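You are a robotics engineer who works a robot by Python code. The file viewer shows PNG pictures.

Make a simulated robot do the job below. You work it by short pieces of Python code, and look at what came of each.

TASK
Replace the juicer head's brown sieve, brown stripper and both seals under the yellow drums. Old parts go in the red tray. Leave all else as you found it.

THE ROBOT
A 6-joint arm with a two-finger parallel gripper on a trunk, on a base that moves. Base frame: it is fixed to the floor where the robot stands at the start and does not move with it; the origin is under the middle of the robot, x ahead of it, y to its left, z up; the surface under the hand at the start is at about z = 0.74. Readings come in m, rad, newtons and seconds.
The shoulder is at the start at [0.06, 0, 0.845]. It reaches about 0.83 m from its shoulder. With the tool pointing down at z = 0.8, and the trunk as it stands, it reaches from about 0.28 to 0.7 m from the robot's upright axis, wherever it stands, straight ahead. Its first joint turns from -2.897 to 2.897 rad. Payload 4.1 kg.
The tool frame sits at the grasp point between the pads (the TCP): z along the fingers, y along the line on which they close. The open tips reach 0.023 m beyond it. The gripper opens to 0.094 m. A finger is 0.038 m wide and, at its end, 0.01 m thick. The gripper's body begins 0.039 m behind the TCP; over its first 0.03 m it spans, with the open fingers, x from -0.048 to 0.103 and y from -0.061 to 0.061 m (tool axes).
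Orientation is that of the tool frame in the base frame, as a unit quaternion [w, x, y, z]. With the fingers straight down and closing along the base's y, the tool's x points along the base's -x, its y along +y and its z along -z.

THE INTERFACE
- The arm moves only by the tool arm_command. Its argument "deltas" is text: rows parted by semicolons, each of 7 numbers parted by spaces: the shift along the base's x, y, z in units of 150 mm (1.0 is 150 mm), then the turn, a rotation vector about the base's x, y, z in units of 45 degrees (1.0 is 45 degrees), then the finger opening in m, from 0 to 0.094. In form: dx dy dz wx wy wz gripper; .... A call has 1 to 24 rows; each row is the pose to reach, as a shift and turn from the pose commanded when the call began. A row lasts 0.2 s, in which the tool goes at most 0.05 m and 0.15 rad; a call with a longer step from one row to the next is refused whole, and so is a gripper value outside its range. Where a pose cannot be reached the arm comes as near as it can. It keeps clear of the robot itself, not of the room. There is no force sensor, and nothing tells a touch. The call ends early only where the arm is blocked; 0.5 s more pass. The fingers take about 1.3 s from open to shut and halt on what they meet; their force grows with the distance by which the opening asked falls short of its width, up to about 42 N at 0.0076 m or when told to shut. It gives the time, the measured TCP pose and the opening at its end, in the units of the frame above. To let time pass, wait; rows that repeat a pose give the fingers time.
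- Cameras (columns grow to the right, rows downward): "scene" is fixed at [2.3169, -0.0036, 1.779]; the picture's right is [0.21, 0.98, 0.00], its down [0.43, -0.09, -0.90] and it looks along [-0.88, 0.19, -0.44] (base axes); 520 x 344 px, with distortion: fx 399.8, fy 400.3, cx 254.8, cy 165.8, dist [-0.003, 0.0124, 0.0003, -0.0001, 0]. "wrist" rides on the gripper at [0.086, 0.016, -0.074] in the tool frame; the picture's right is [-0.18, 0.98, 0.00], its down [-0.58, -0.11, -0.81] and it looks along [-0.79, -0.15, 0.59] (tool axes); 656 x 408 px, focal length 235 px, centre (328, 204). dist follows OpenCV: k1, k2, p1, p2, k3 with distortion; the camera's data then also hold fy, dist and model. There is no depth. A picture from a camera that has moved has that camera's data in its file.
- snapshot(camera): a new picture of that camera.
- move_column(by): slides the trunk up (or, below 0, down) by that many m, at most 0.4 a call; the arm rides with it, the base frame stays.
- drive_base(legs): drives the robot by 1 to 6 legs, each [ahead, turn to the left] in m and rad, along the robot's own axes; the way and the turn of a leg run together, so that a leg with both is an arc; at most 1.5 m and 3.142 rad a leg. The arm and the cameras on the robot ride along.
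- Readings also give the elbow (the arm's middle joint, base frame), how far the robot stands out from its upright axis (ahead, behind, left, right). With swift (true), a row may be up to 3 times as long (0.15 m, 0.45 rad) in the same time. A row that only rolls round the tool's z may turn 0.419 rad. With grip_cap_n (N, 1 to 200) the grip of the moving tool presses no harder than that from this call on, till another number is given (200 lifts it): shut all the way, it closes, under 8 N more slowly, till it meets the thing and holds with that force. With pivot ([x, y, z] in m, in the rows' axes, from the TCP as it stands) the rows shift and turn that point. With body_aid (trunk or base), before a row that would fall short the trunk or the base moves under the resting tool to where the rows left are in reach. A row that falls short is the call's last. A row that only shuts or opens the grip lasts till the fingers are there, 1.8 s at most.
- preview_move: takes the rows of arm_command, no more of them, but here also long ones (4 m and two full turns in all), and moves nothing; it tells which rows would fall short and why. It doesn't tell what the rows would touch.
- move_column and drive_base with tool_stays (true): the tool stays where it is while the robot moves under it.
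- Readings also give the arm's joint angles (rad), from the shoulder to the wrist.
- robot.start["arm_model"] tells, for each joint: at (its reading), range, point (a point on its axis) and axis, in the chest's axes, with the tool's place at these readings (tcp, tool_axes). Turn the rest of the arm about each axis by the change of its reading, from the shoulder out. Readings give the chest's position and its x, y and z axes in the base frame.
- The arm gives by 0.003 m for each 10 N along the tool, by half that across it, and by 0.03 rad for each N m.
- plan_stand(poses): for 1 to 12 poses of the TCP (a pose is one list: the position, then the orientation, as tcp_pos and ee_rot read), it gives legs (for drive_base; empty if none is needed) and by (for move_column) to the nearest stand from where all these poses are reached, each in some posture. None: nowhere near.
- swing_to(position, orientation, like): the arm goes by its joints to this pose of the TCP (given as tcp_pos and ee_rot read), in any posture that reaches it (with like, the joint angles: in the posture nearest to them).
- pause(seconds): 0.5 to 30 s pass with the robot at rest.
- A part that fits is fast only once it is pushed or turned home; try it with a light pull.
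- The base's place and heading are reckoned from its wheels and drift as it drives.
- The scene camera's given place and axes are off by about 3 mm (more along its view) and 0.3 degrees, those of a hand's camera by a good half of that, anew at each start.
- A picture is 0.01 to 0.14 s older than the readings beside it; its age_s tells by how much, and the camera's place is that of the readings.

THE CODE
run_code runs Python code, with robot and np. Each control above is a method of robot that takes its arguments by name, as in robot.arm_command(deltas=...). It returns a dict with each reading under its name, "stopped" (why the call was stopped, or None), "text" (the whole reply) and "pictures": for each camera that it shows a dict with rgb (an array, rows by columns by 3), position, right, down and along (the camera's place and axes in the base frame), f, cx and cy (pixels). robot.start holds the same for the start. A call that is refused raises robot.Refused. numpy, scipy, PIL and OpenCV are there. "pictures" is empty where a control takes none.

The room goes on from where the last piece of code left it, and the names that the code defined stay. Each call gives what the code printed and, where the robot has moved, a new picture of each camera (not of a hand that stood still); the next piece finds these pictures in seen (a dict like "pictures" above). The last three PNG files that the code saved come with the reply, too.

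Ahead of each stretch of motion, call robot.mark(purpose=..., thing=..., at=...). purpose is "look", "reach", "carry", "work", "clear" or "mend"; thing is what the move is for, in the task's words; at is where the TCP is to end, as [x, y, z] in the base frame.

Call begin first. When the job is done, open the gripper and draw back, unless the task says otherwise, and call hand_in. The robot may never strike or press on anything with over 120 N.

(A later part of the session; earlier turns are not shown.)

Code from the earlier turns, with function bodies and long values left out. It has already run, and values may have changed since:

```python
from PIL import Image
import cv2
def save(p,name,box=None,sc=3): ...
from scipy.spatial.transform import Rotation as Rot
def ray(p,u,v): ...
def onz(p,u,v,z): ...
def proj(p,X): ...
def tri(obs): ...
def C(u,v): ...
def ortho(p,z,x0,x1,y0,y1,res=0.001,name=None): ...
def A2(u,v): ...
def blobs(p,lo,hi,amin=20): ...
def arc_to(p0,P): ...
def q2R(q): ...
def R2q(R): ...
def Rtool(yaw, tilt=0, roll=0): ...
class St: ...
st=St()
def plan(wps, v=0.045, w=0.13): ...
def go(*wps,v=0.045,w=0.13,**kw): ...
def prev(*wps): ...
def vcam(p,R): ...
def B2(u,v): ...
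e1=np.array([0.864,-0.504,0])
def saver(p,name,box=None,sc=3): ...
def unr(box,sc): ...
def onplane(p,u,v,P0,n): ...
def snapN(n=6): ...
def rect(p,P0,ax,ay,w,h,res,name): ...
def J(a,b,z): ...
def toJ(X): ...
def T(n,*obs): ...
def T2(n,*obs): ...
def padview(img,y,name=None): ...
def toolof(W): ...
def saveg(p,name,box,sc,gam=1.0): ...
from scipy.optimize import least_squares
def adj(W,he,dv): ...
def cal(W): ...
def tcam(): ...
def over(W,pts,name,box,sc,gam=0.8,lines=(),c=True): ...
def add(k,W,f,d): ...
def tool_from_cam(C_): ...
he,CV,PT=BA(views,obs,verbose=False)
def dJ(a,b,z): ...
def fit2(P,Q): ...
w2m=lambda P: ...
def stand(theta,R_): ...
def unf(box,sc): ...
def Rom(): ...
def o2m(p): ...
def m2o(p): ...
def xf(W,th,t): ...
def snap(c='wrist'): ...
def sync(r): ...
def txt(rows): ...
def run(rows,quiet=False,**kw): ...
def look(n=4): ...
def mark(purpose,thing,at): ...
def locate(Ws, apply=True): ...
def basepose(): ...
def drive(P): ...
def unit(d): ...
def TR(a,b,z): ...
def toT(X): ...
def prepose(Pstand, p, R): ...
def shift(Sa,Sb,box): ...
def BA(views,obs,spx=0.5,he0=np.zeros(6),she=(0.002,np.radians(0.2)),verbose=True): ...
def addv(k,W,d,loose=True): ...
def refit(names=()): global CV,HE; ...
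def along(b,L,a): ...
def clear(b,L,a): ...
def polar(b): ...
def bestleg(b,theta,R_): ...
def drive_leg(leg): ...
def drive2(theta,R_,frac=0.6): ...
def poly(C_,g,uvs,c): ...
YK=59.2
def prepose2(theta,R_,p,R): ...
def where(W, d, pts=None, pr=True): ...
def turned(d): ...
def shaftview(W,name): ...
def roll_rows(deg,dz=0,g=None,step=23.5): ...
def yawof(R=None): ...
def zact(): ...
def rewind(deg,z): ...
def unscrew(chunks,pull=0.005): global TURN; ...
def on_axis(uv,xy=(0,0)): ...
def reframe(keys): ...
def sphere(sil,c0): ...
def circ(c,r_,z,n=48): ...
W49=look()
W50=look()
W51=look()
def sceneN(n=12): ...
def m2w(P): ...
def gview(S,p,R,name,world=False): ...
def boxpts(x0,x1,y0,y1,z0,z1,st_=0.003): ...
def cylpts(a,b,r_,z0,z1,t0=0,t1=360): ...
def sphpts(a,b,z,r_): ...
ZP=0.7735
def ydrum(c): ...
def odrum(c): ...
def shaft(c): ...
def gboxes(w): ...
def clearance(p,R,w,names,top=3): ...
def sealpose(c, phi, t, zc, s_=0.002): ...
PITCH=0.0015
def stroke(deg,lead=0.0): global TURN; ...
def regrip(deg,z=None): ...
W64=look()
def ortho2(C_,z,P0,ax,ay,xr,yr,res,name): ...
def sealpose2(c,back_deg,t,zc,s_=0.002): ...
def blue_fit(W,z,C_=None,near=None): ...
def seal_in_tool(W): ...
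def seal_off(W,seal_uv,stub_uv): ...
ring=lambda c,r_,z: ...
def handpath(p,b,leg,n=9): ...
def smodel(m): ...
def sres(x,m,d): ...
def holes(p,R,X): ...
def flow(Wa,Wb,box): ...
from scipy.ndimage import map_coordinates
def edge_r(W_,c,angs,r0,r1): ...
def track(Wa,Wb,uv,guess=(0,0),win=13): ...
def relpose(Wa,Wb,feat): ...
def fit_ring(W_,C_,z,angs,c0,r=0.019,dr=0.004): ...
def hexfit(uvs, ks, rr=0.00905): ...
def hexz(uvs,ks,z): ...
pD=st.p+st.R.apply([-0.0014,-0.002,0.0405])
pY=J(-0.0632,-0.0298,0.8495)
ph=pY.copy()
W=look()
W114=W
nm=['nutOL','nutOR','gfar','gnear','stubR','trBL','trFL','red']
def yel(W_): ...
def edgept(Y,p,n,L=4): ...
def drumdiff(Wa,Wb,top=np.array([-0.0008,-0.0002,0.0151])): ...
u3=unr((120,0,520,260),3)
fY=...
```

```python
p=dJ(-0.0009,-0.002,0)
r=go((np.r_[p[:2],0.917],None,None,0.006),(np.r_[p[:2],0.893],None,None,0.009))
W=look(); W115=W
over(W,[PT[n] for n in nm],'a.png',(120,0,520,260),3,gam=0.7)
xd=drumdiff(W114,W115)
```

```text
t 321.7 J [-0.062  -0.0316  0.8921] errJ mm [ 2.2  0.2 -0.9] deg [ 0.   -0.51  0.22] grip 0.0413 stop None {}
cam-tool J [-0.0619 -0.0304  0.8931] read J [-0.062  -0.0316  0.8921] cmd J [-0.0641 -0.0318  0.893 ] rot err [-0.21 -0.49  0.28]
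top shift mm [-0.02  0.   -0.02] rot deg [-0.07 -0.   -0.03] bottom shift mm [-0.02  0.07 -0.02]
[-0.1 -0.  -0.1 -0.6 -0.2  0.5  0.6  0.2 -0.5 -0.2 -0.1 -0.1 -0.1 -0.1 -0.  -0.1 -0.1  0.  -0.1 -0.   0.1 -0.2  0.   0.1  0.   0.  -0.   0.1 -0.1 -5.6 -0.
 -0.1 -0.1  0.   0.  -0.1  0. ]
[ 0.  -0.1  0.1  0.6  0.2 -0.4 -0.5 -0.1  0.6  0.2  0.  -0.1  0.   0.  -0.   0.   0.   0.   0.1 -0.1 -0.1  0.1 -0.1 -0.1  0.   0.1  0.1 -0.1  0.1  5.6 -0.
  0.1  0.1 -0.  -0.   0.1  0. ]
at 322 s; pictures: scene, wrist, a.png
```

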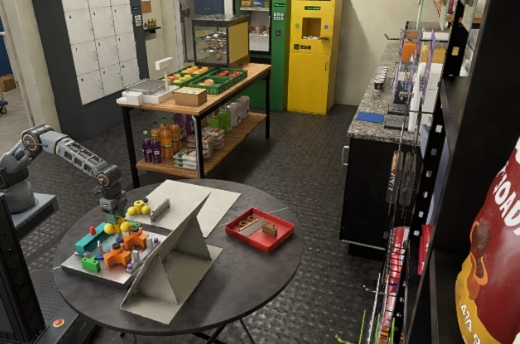

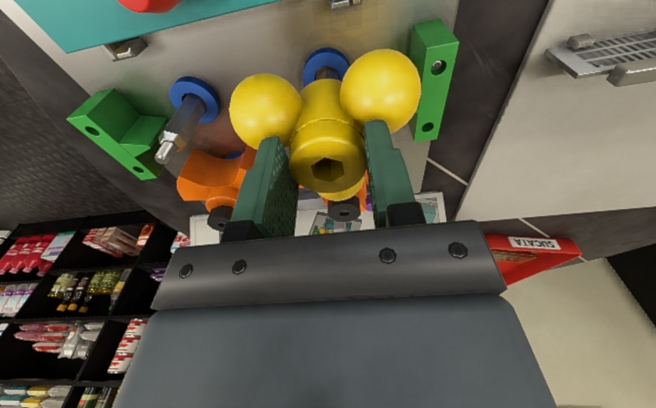

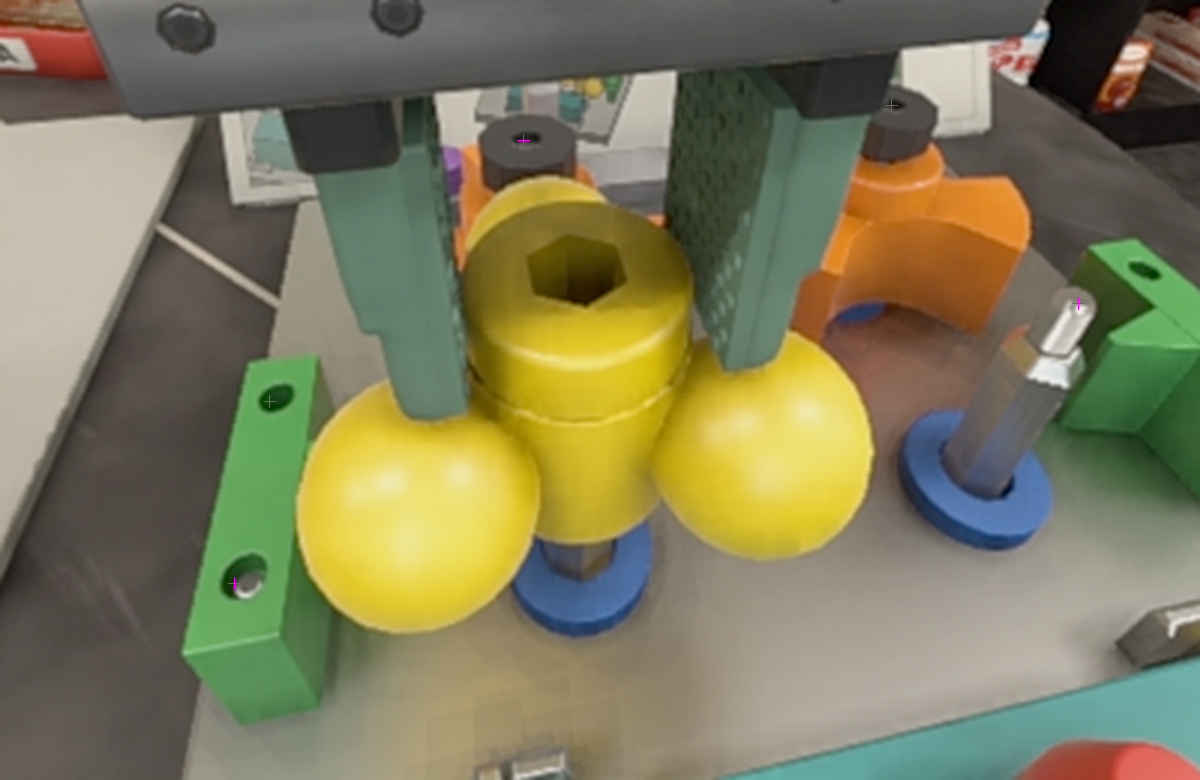

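```python
p=dJ(0.0003,0.0003,0)
r=go((np.r_[p[:2],0.868],None,None,0.014))
if o2m(r['tcp_pos'])[2]-st.p[2]<0.003:
    mark('work','left yellow drum',np.r_[p[:2],0.8505])
    r=go((np.r_[p[:2],0.853],None,None,0.012),(np.r_[p[:2],0.8430],None,None,0.006))
W=look(); W116=W
over(W,[PT[n] for n in nm],'a.png',(120,0,520,260),3,gam=0.7)
over(W,[],'b.png',(280,125,375,205),11,gam=0.8)
xd=drumdiff(W114,W116)
```

```text
t 322.5 J [-0.0625 -0.0318  0.867 ] errJ mm [ 1.3 -0.3 -1. ] deg [-0.31 -0.16  0.29] grip 0.0413 stop None {}
t 323.5 J [-0.0623 -0.0308  0.8503] errJ mm [1.5 0.7 7.3] deg [ 0.15 -0.05  0.13] grip 0.0413 stop None {}
cam-tool J [-0.0624 -0.0316  0.8506] read J [-0.0623 -0.0308  0.8503] cmd J [-0.0638 -0.0315  0.843 ] rot err [ 0.1  -0.24  0.2 ]
top shift mm [ 0.4  -0.06 -0.41] rot deg [-0.44 -0.58 -0.15] bottom shift mm [-0.15  0.37 -0.41]
[-0.4 -0.  -0.  -0.7 -0.4  0.4  1.5  1.7  0.6 -0.2 -0.2 -0.3 -0.3 -0.4 -0.1 -0.  -0.1 -0.   0.3 -0.2 -0.1 -0.1 -0.2 -0.3 -0.  -0.3 -5.7  4.2 -0.  -0.3 -4.6
 -1.6  5.1 -0.5 -0.3 -0.3 -0.4]
[ 0.1 -0.2 -0.   0.8  0.6  0.  -1.  -1.1  0.   0.  -0.   0.   0.   0.2 -0.  -0.   0.2  0.2 -0.1 -0.4 -0.4 -0.4 -0.1  0.1  0.   0.3  5.7 -4.   0.2  0.2  4.6
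  1.3 -5.2  0.3  0.   0.   0.1]
at 324 s; pictures: scene, wrist, a.png, b.png
```

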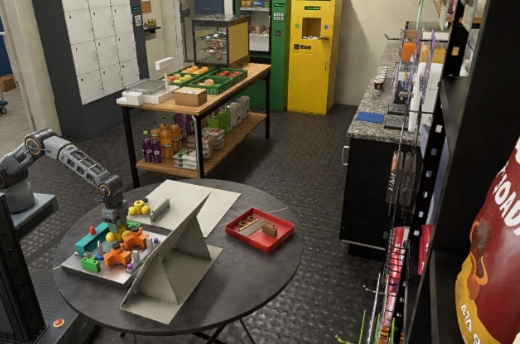

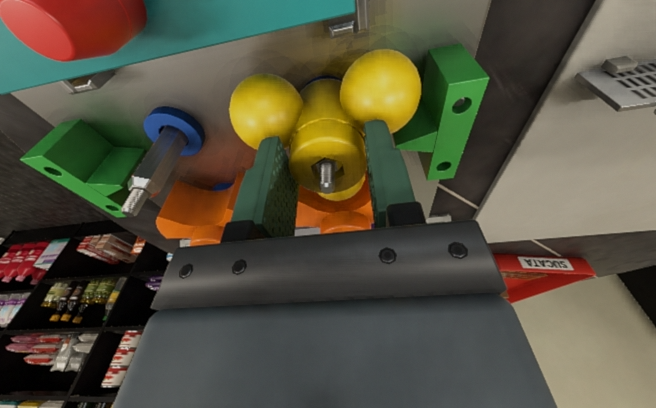

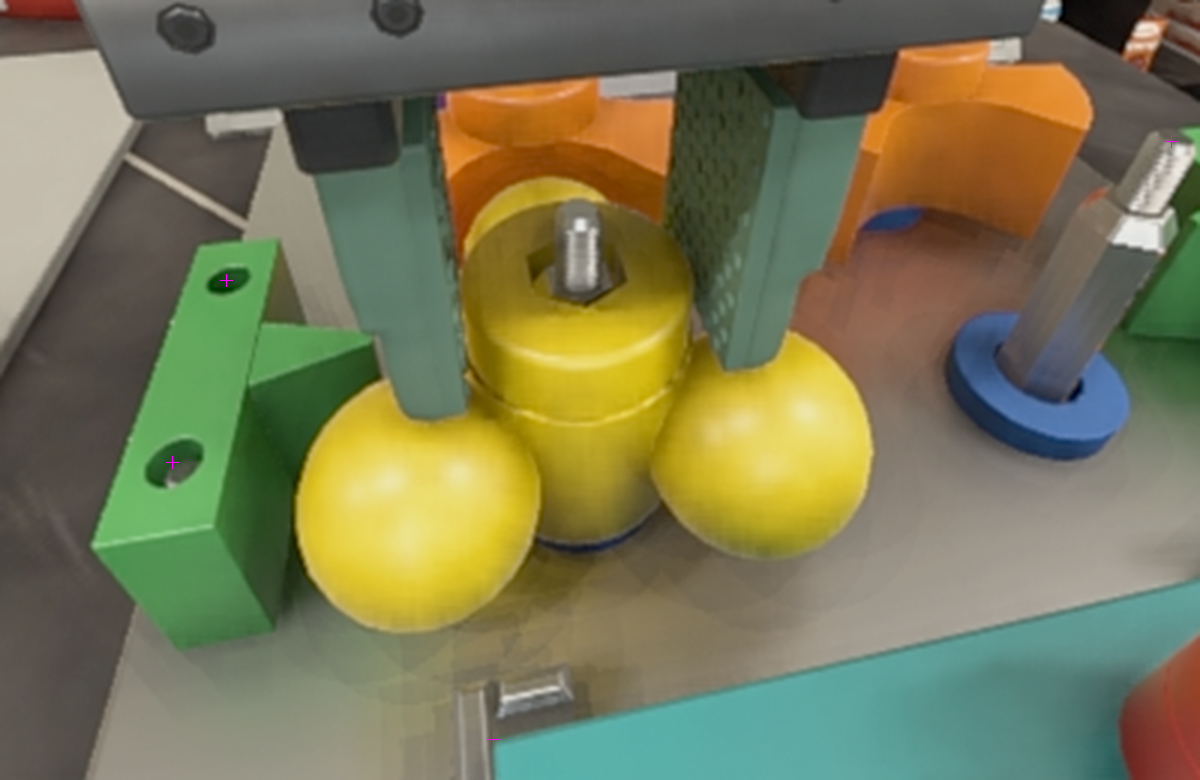

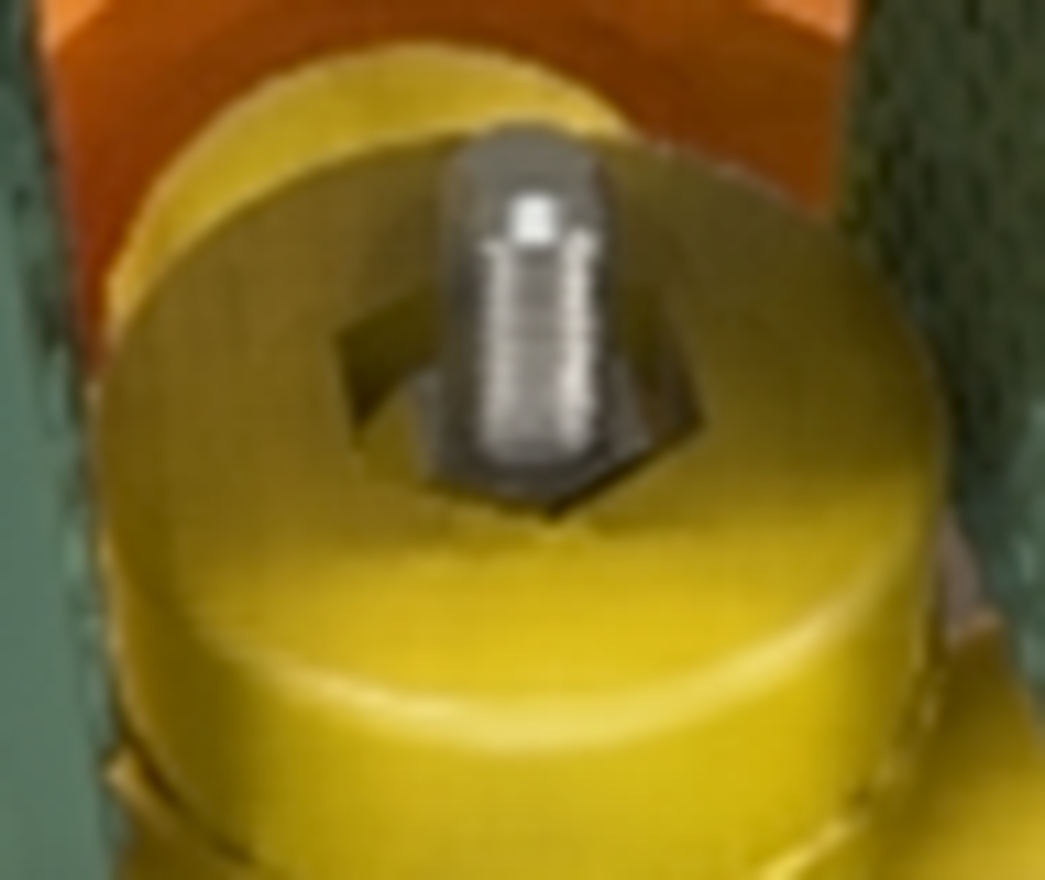

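```python
p=st.p.copy(); p[2]=0.8503
mark('clear','left yellow drum',p+[0,0,0.05])
go((p,None,None),(None,None,0.054),quiet=True)
pD=np.r_[PT['drumR'][:2],0.8144]; print(PT['drumR'],toJ(pD))
mark('reach','right yellow drum',pD)
go((p+[0,0,0.035],None,None,0.03),(p-0.04*e1+[0,0,0.048],None,0.056),(pD+[0.03,-0.015,0.07],None,0.058),(pD+[0,0,0.04],Rtool(YK),0.058,0.03),v=0.045)
W=look(); W117=W
over(W,[PT['drumR'],PT['knobR'],PT['nsR'],PT['nsL']],'a.png',(120,0,520,260),3,gam=0.7)
over(W,[],'b.png',(290,90,360,160),13,gam=0.8)
for n,w_ in [('49',W49),('50',W50),('51',W51)]: print(n,toJ(toolof(w_)[0]),toJ(w_['tcp']),yawof(toolof(w_)[1]))
im=np.concatenate([np.array(Image.fromarray(w_['rgb']).crop((180,0,480,260)).resize((600,520),Image.LANCZOS).rotate(180)) for w_ in (W49,W50,W51)],1); Image.fromarray(im).save('c.png')
```

```text
[ 0.6177 -0.1578  0.8015] [-0.2999 -0.1047  0.8144]
t 326.7 J [-0.2998 -0.1082  0.855 ] errJ mm [ 0.1 -3.4  0.6] deg [ 0.1  -0.2   0.13] grip 0.0584 stop None {}
cam-tool J [-0.3005 -0.1081  0.8549] read J [-0.2998 -0.1082  0.855 ] cmd J [-0.2999 -0.1047  0.8544] rot err [ 0.19 -0.3   0.21]
49 [ 0.0523 -0.0323  0.8492] [ 0.0535 -0.0322  0.8486] 59.38751557393567
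50 [ 0.0525 -0.0334  0.872 ] [ 0.0523 -0.0341  0.871 ] 59.32582789485597
51 [ 0.0521 -0.033   0.9229] [ 0.0524 -0.0314  0.9225] 59.371908091815335
at 327 s; pictures: scene, wrist, a.png, b.png, c.png
```

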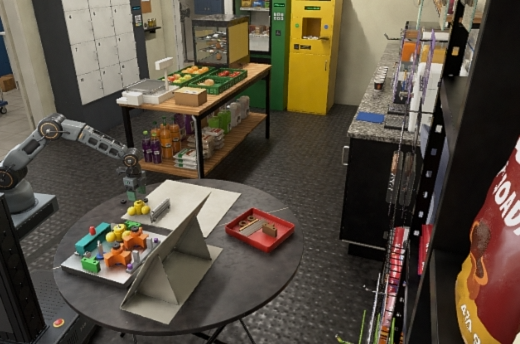

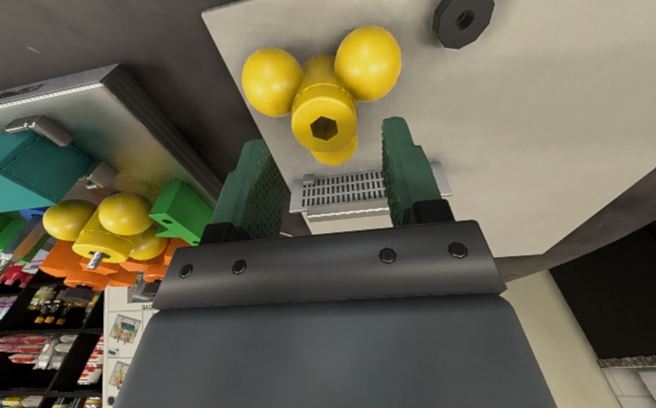

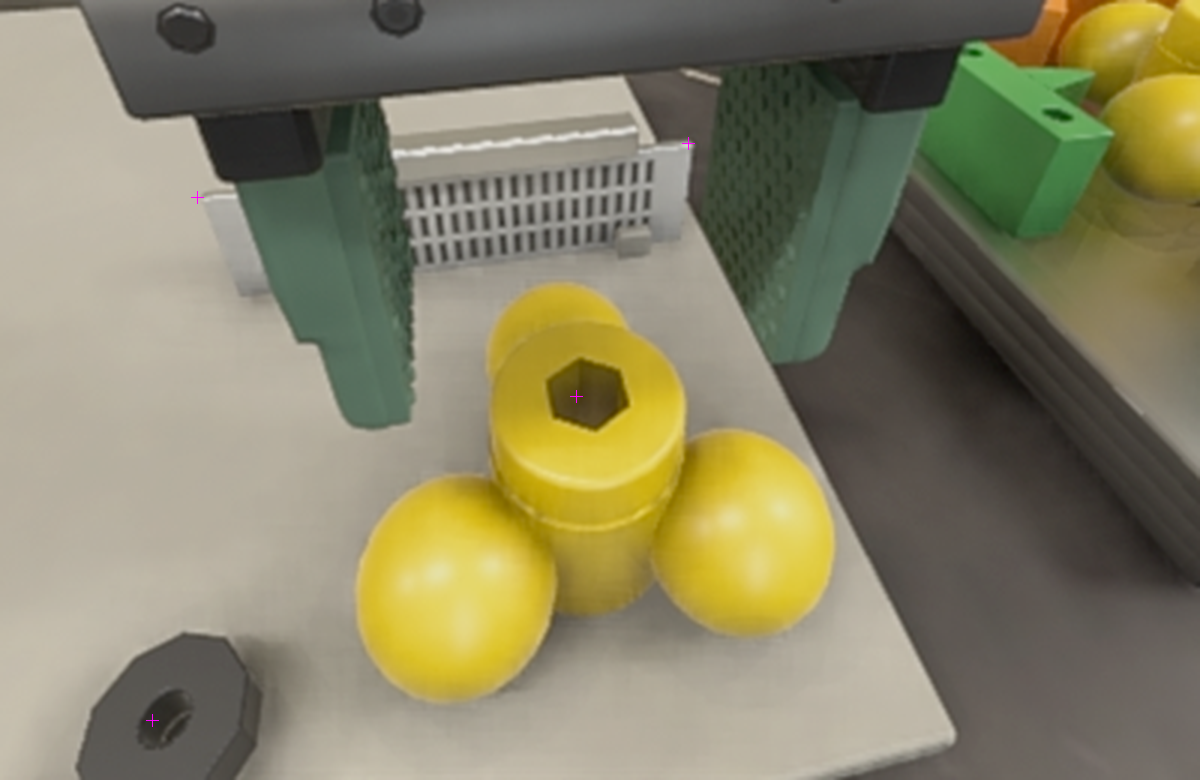

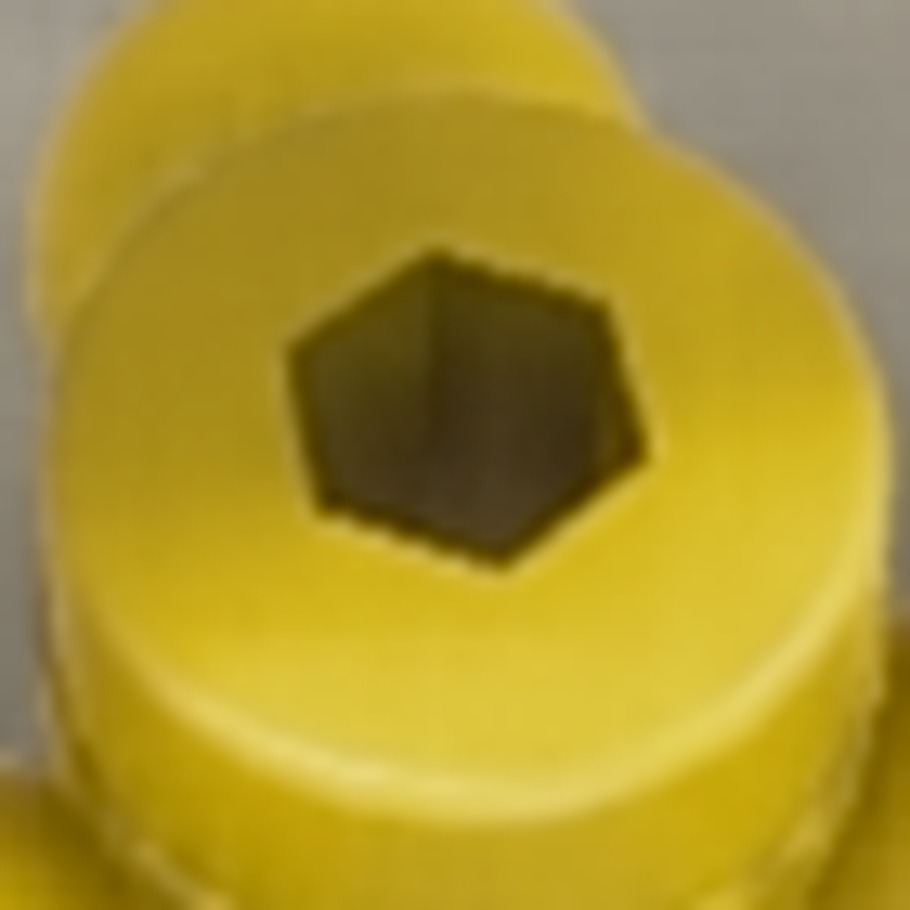

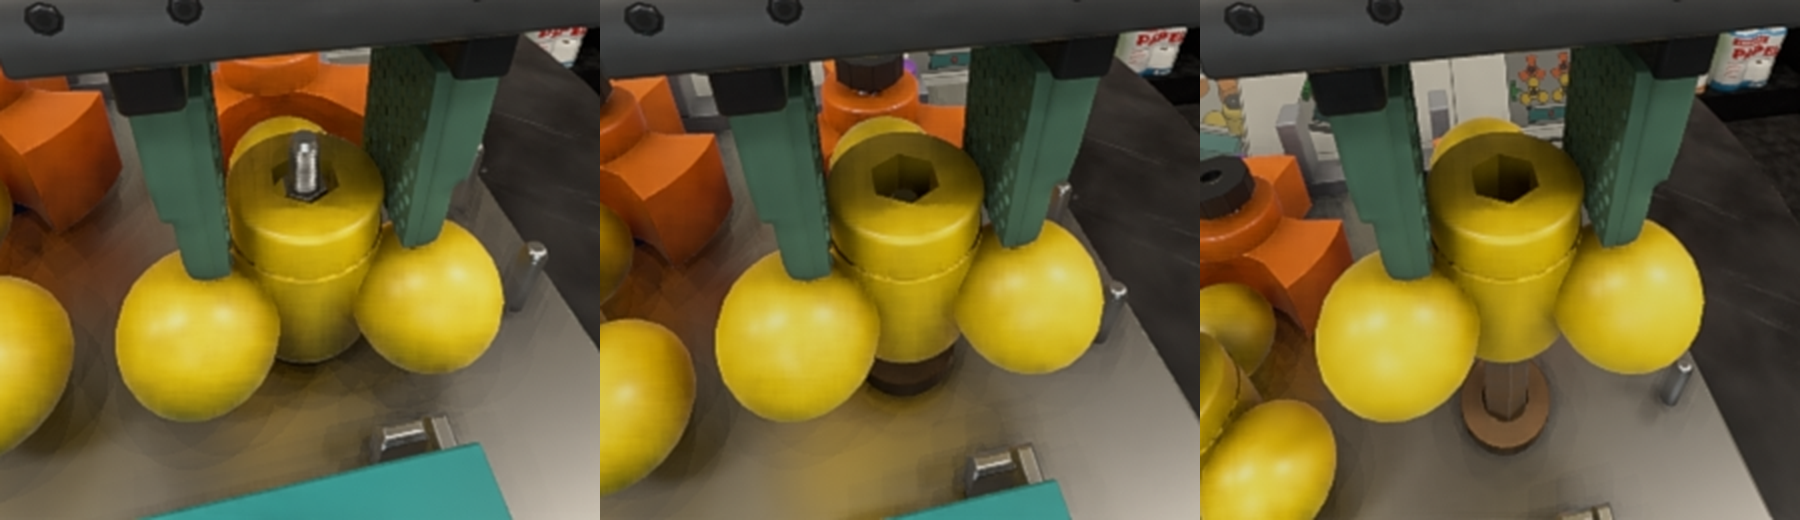

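```python
ua=unr((290,90,360,160),13)
c,ang=hexz([ua(504,575),ua(316,513),ua(285,352),ua(437,244),ua(607,298),ua(654,459)],range(6),0.855-0.8005)
pD=st.p+st.R.apply([c[0]+0.0008+0.001,c[1]+0.0002,0.039]); print(pD)
go((pD+[0,0,0.015],None,0.054,0.025),(pD,None,None,0.015))
go((None,None,0.0))
W=look(); W118=W
over(W,[],'a.png',(280,125,375,205),11,gam=0.7)
over(W51,[],'b.png',(280,125,375,205),11,gam=0.7)
xd=drumdiff(W51,W118)
```

```text
centre -0.0042 -0.0031 r 0.00971 deg 0.56
[ 0.6215 -0.1573  0.8154]
t 327.6 J [-0.296  -0.1045  0.815 ] errJ mm [ 0.9 -2.1 -0.4] deg [ 0.1  -0.2   0.13] grip 0.0543 stop None {}
t 328.9 J [-0.2961 -0.1045  0.8149] errJ mm [ 0.9 -2.2 -0.5] deg [ 0.1  -0.2   0.13] grip 0.0411 stop None {}
cam-tool J [-0.2966 -0.1059  0.8156] read J [-0.2961 -0.1045  0.8149] cmd J [-0.297  -0.1023  0.8154] rot err [ 0.03 -0.25  0.14]
top shift mm [0.23 0.13 0.59] rot deg [ 0.4  -0.13  0.29] bottom shift mm [ 0.11 -0.25  0.59]
[ 0.5  0.5  0.6  1.   0.6  0.1 -0.3 -0.8 -0.7 -0.4 -0.1 -0.3 -0.   0.7  0.9  1.1  1.   0.9  0.2  0.6  0.9  0.9  0.7  0.9  0.  -1.3 -1.2 -0.5 -0.5 -5.2  0.2
  0.5  1.   0.5  0.  -1.3 -1.2]
[ 0.1  0.2  0.1 -0.4 -0.2  0.1  0.2  0.4  0.  -0.1 -0.1  0.4  0.5  0.   0.  -0.1 -0.1 -0.1  0.3  0.1 -0.1 -0.2 -0.1 -0.5  0.3  0.1  0.   0.1  0.2  6.1  0.6
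  0.6  0.1  0.   0.5  0.5  0.3]
at 329 s; pictures: scene, wrist, a.png, b.png
```

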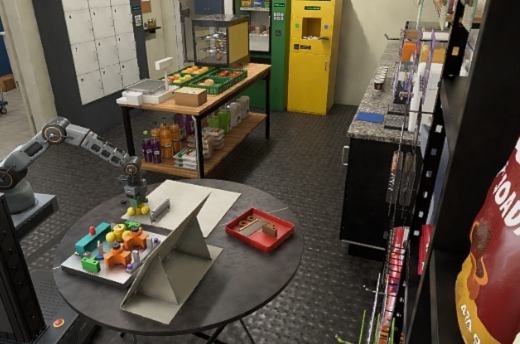

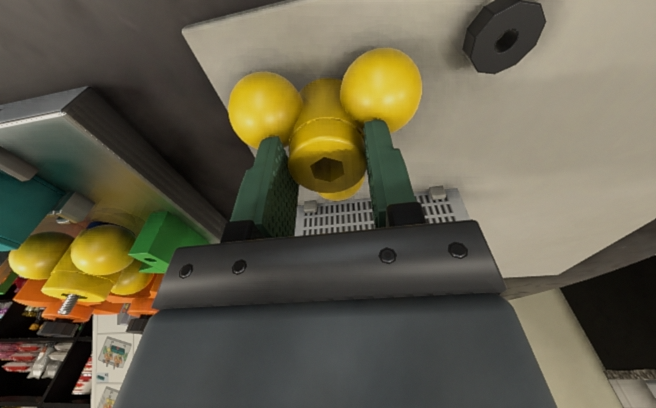

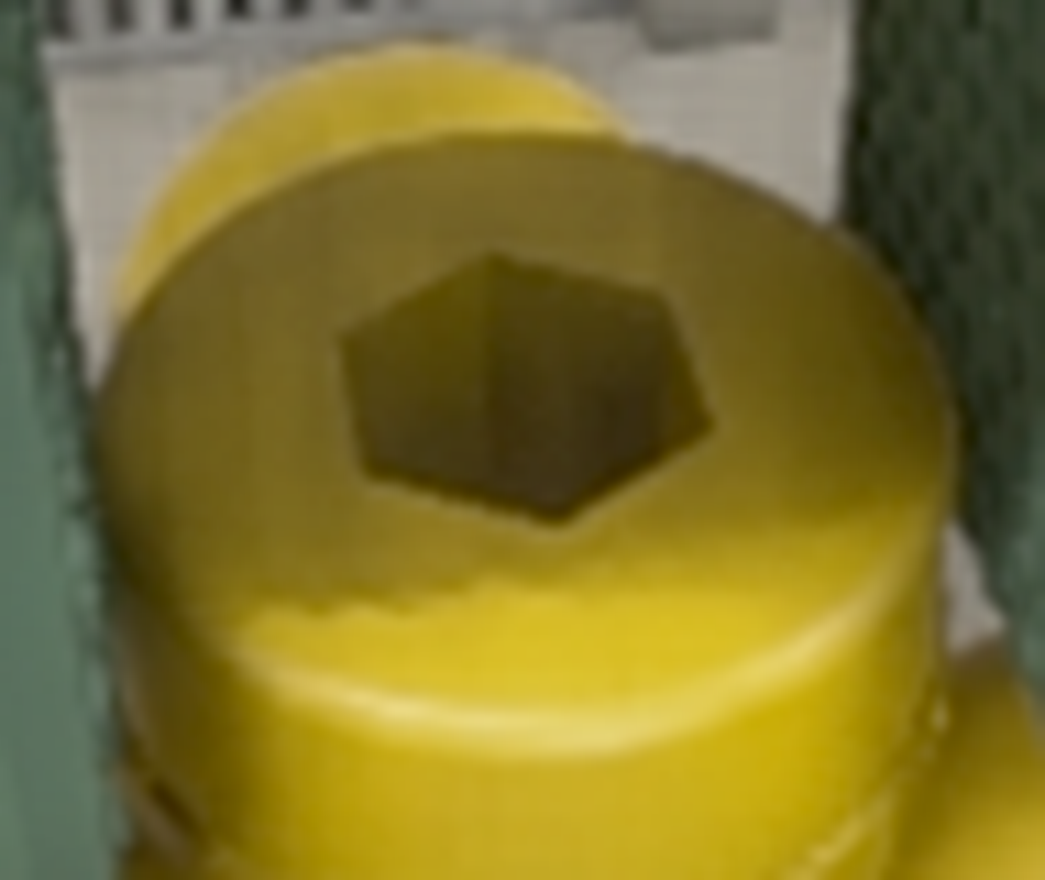

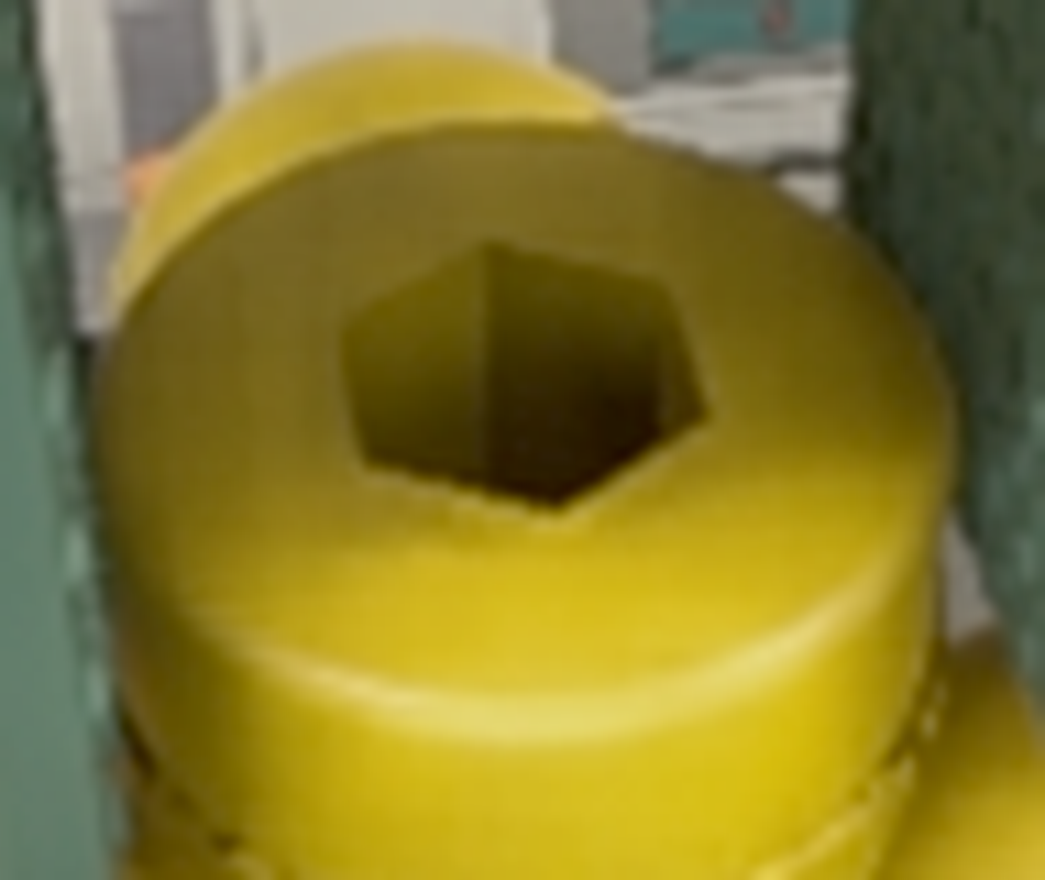

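```python
pY=J(0.0520,-0.0326,0.8495)
mark('carry','right yellow drum',pY)
ph=pY.copy(); ph[2]=0.9235
go((st.p+[0,0,0.04],None,None,0.03),(J(-0.27,-0.098,0.915),None,None),(J(-0.17,-0.075,0.945),None,None),(J(0.02,-0.039,0.945),None,None),(ph+[0,0,0.012],None,None,0.025),(ph,None,None,0.012),v=0.045)
W=look(); W119=W
nm=['nutOL','nutOR','stubL','trBR','trFR','red','otip','plBR']
over(W,[PT[n] for n in nm],'a.png',(120,0,520,260),3,gam=0.7)
over(W51,[PT[n] for n in nm],'b.png',(120,0,520,260),3,gam=0.7)
```

```text
t 332.4 J [ 0.0526 -0.0325  0.921 ] errJ mm [ 0.6  0.2 -2.5] deg [-0.1  -0.05  0.22] grip 0.0411 stop None {}
cam-tool J [ 0.0527 -0.0334  0.923 ] read J [ 0.0526 -0.0325  0.921 ] cmd J [ 0.052  -0.0326  0.9235] rot err [0.05 0.   0.25]
at 332 s; pictures: scene, wrist, a.png, b.png
```

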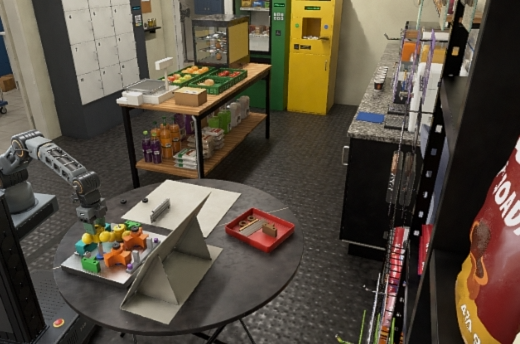

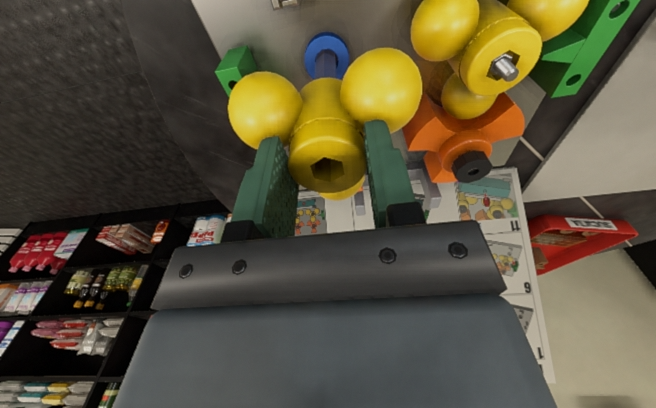

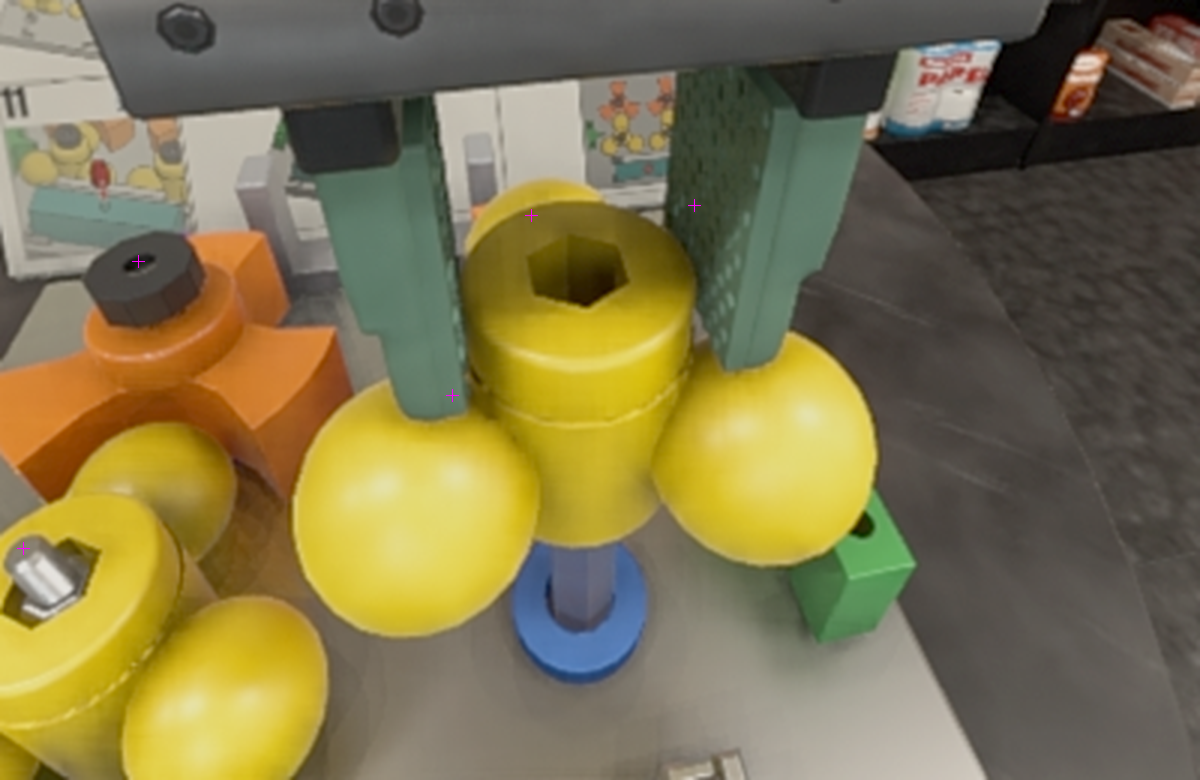

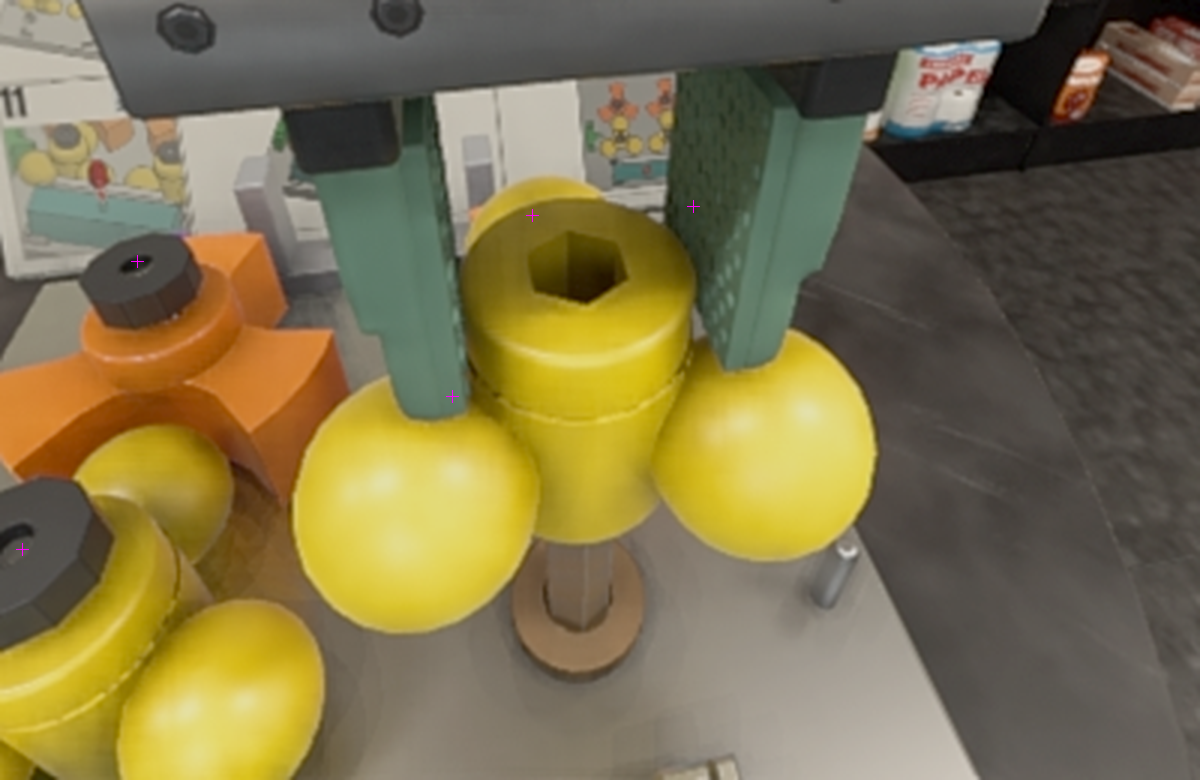

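```python
p=dJ(0.0007,0.0002,0)
r=go((np.r_[p[:2],0.917],None,None,0.006),(np.r_[p[:2],0.893],None,None,0.009))
if o2m(r['tcp_pos'])[2]-st.p[2]<0.002:
    mark('work','right yellow drum',np.r_[p[:2],0.8495])
    r=go((np.r_[p[:2],0.854],None,None,0.014))
    if o2m(r['tcp_pos'])[2]-st.p[2]<0.002:
        r=go((np.r_[p[:2],0.8420],None,None,0.006))
W=look(); W120=W
over(W,[PT[n] for n in nm],'a.png',(120,0,520,260),3,gam=0.7)
im=np.concatenate([np.array(Image.fromarray((255*(w_['rgb']/255.)**0.7).astype(np.uint8)).crop((285,130,370,205)).resize((680,600),Image.LANCZOS).rotate(180)) for w_ in (W49,W120)],1); Image.fromarray(im).save('c.png')
```

```text
t 333.8 J [ 0.0542 -0.034   0.8929] errJ mm [ 1.5 -1.6 -0.1] deg [ 0.11 -0.46  0.13] grip 0.0411 stop None {}
t 334.9 J [ 0.0542 -0.0316  0.853 ] errJ mm [ 1.5  0.8 -1. ] deg [-0.05 -0.41  0.29] grip 0.0411 stop None {}
t 335.7 J [ 0.0539 -0.0322  0.8499] errJ mm [1.2 0.2 7.9] deg [ 0.21 -0.41  0.38] grip 0.0411 stop None {}
cam-tool J [ 0.055  -0.0317  0.8502] read J [ 0.0539 -0.0322  0.8499] cmd J [ 0.0527 -0.0324  0.842 ] rot err [ 0.11 -0.36  0.27]
at 336 s; pictures: scene, wrist, a.png, c.png
```

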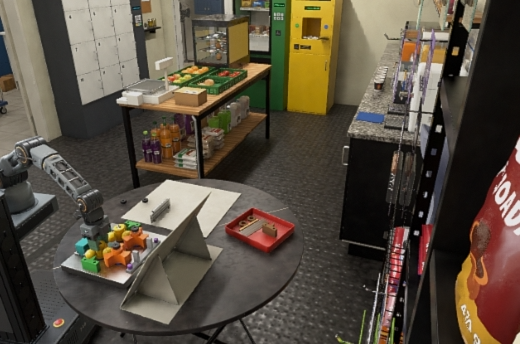

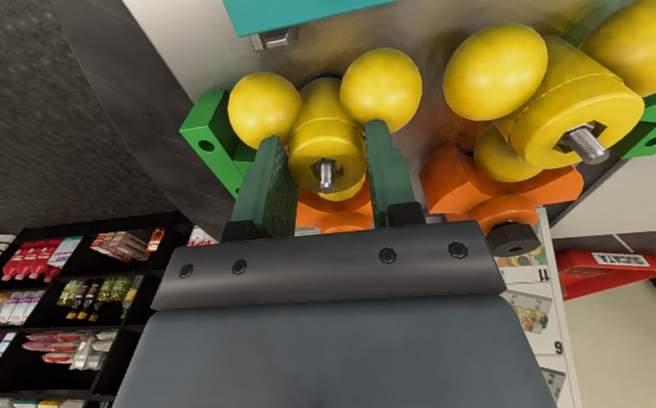

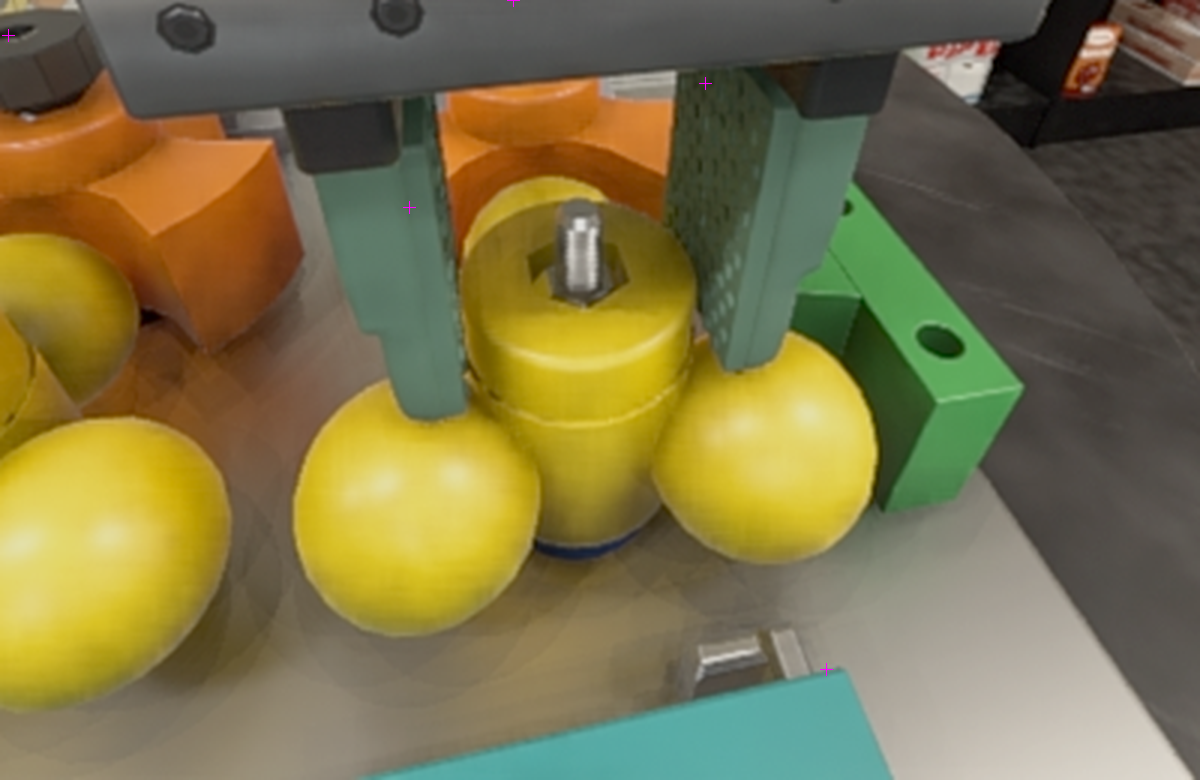

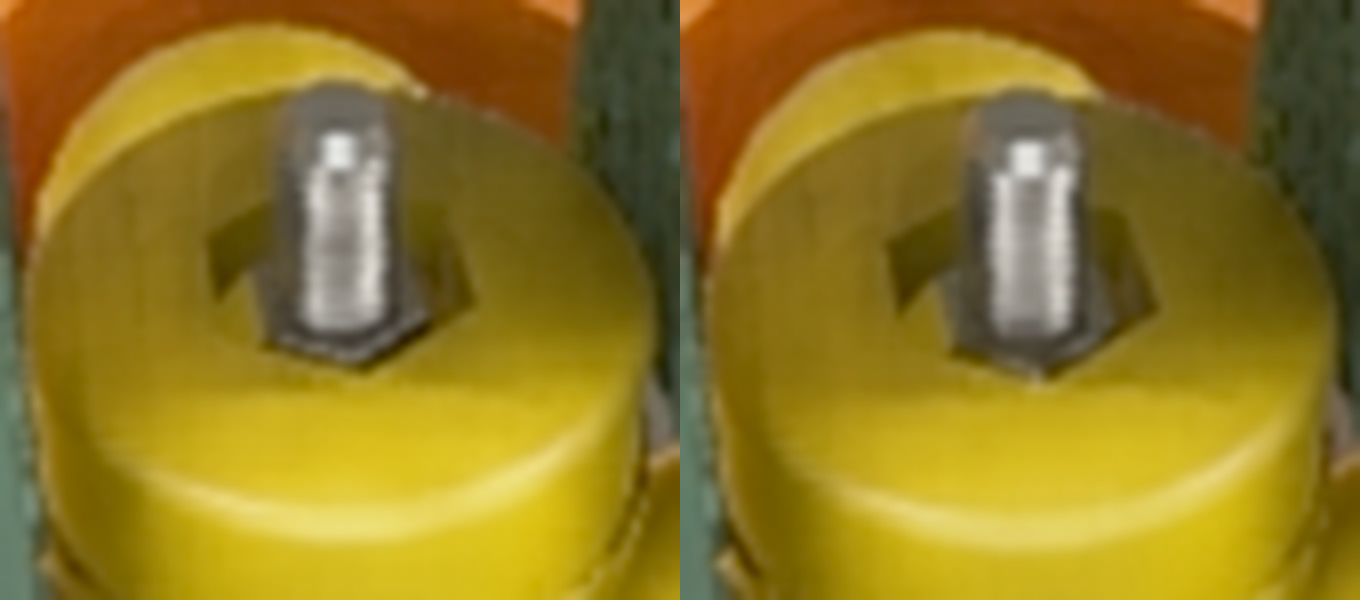

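```python
print({k:v for k,v in st.r.items() if 'joint' in k})
L=[]
for i in range(28,64):
    w_=globals().get('W%d'%i)
    if w_ is None: continue
    p,R=toolof(w_); print(i,toJ(p),round(w_['tcp'][2],4),round(yawof(R),1)); 
    im=Image.fromarray((255*(w_['rgb']/255.)**0.6).astype(np.uint8)).crop((270,110,390,220)).resize((240,220),Image.LANCZOS).rotate(180); a=np.array(im); cv2.putText(a,str(i),(4,20),0,0.7,(255,0,0),2); L.append(a)
while len(L)%7: L.append(L[0]*0)
Image.fromarray(np.concatenate([np.concatenate(L[i:i+7],1) for i in range(0,len(L),7)],0)).save('a.png'); print(PITCH, PT['knobR'],PT['knobL'])
```

```text
{'joint angles': [1.953, 0.874, 0.0, 1.173, -0.003, 1.089, -0.225], "joints allow a turn about the tool's z of": [3.142, -2.793]}
28 [-0.5659  0.0099  0.9475] 0.9478 -58.5
29 [ 0.1031 -0.1009  0.9469] 0.9462 53.5
30 [ 0.0533 -0.034   0.8881] 0.888 59.3
31 [ 0.0528 -0.0285  0.8671] 0.867 59.2
32 [ 0.0528 -0.0284  0.867 ] 0.867 59.2
33 [ 0.0532 -0.0296  0.8672] 0.8671 71.0
34 [ 0.0528 -0.0302  0.8678] 0.8673 113.3
35 [ 0.0521 -0.0315  0.8677] 0.8674 155.5
36 [ 0.0529 -0.0297  0.8673] 0.8675 155.6
37 [ 0.0522 -0.0287  0.8676] 0.8677 -150.7
38 [ 0.0535 -0.0282  0.8686] 0.8662 -114.7
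39 [ 0.053  -0.0309  0.868 ] 0.8675 47.6
40 [ 0.0541 -0.0281  0.8684] 0.8694 -150.7
41 [ 0.0535 -0.0302  0.8715] 0.8714 -150.8
42 [ 0.0538 -0.0295  0.8794] 0.8804 -150.8
43 [ 0.0536 -0.0297  0.8998] 0.8989 -150.7
44 [-0.3866 -0.1328  0.8287] 0.8284 137.1
45 [-0.3864 -0.1314  0.7826] 0.7809 137.1
46 [-0.3857 -0.1303  0.7744] 0.7743 137.0
47 [-0.3836 -0.1333  0.8376] 0.8366 137.2
48 [ 0.0554 -0.0308  0.8738] 0.8735 59.4
49 [ 0.0523 -0.0323  0.8492] 0.8486 59.4
50 [ 0.0525 -0.0334  0.872 ] 0.871 59.3
51 [ 0.0521 -0.033   0.9229] 0.9225 59.4
52 [-0.0601 -0.0597  0.9519] 0.9524 59.5
53 [-0.2997 -0.1048  0.8148] 0.8144 59.2
54 [-0.2995 -0.1047  0.8146] 0.8141 59.4
55 [-0.2979 -0.1075  0.8888] 0.8871 59.2
56 [-0.0614 -0.0316  0.8889] 0.887 59.3
57 [-0.063  -0.0311  0.8654] 0.8653 59.3
58 [-0.0644 -0.0279  0.8781] 0.8775 -138.7
59 [-0.3524 -0.2386  0.7778] 0.7777 138.4
60 [-0.3515 -0.238   0.7746] 0.7743 137.9
61 [-0.3532 -0.2361  0.8352] 0.8351 137.9
62 [-0.0627 -0.0309  0.8723] 0.8713 59.2
63 [-0.0637 -0.03    0.8511] 0.8505 59.1
0.0015 [ 0.5271 -0.1404  0.7675] [ 0.5051 -0.2439  0.758 ]
at 336 s; pictures: a.png
```

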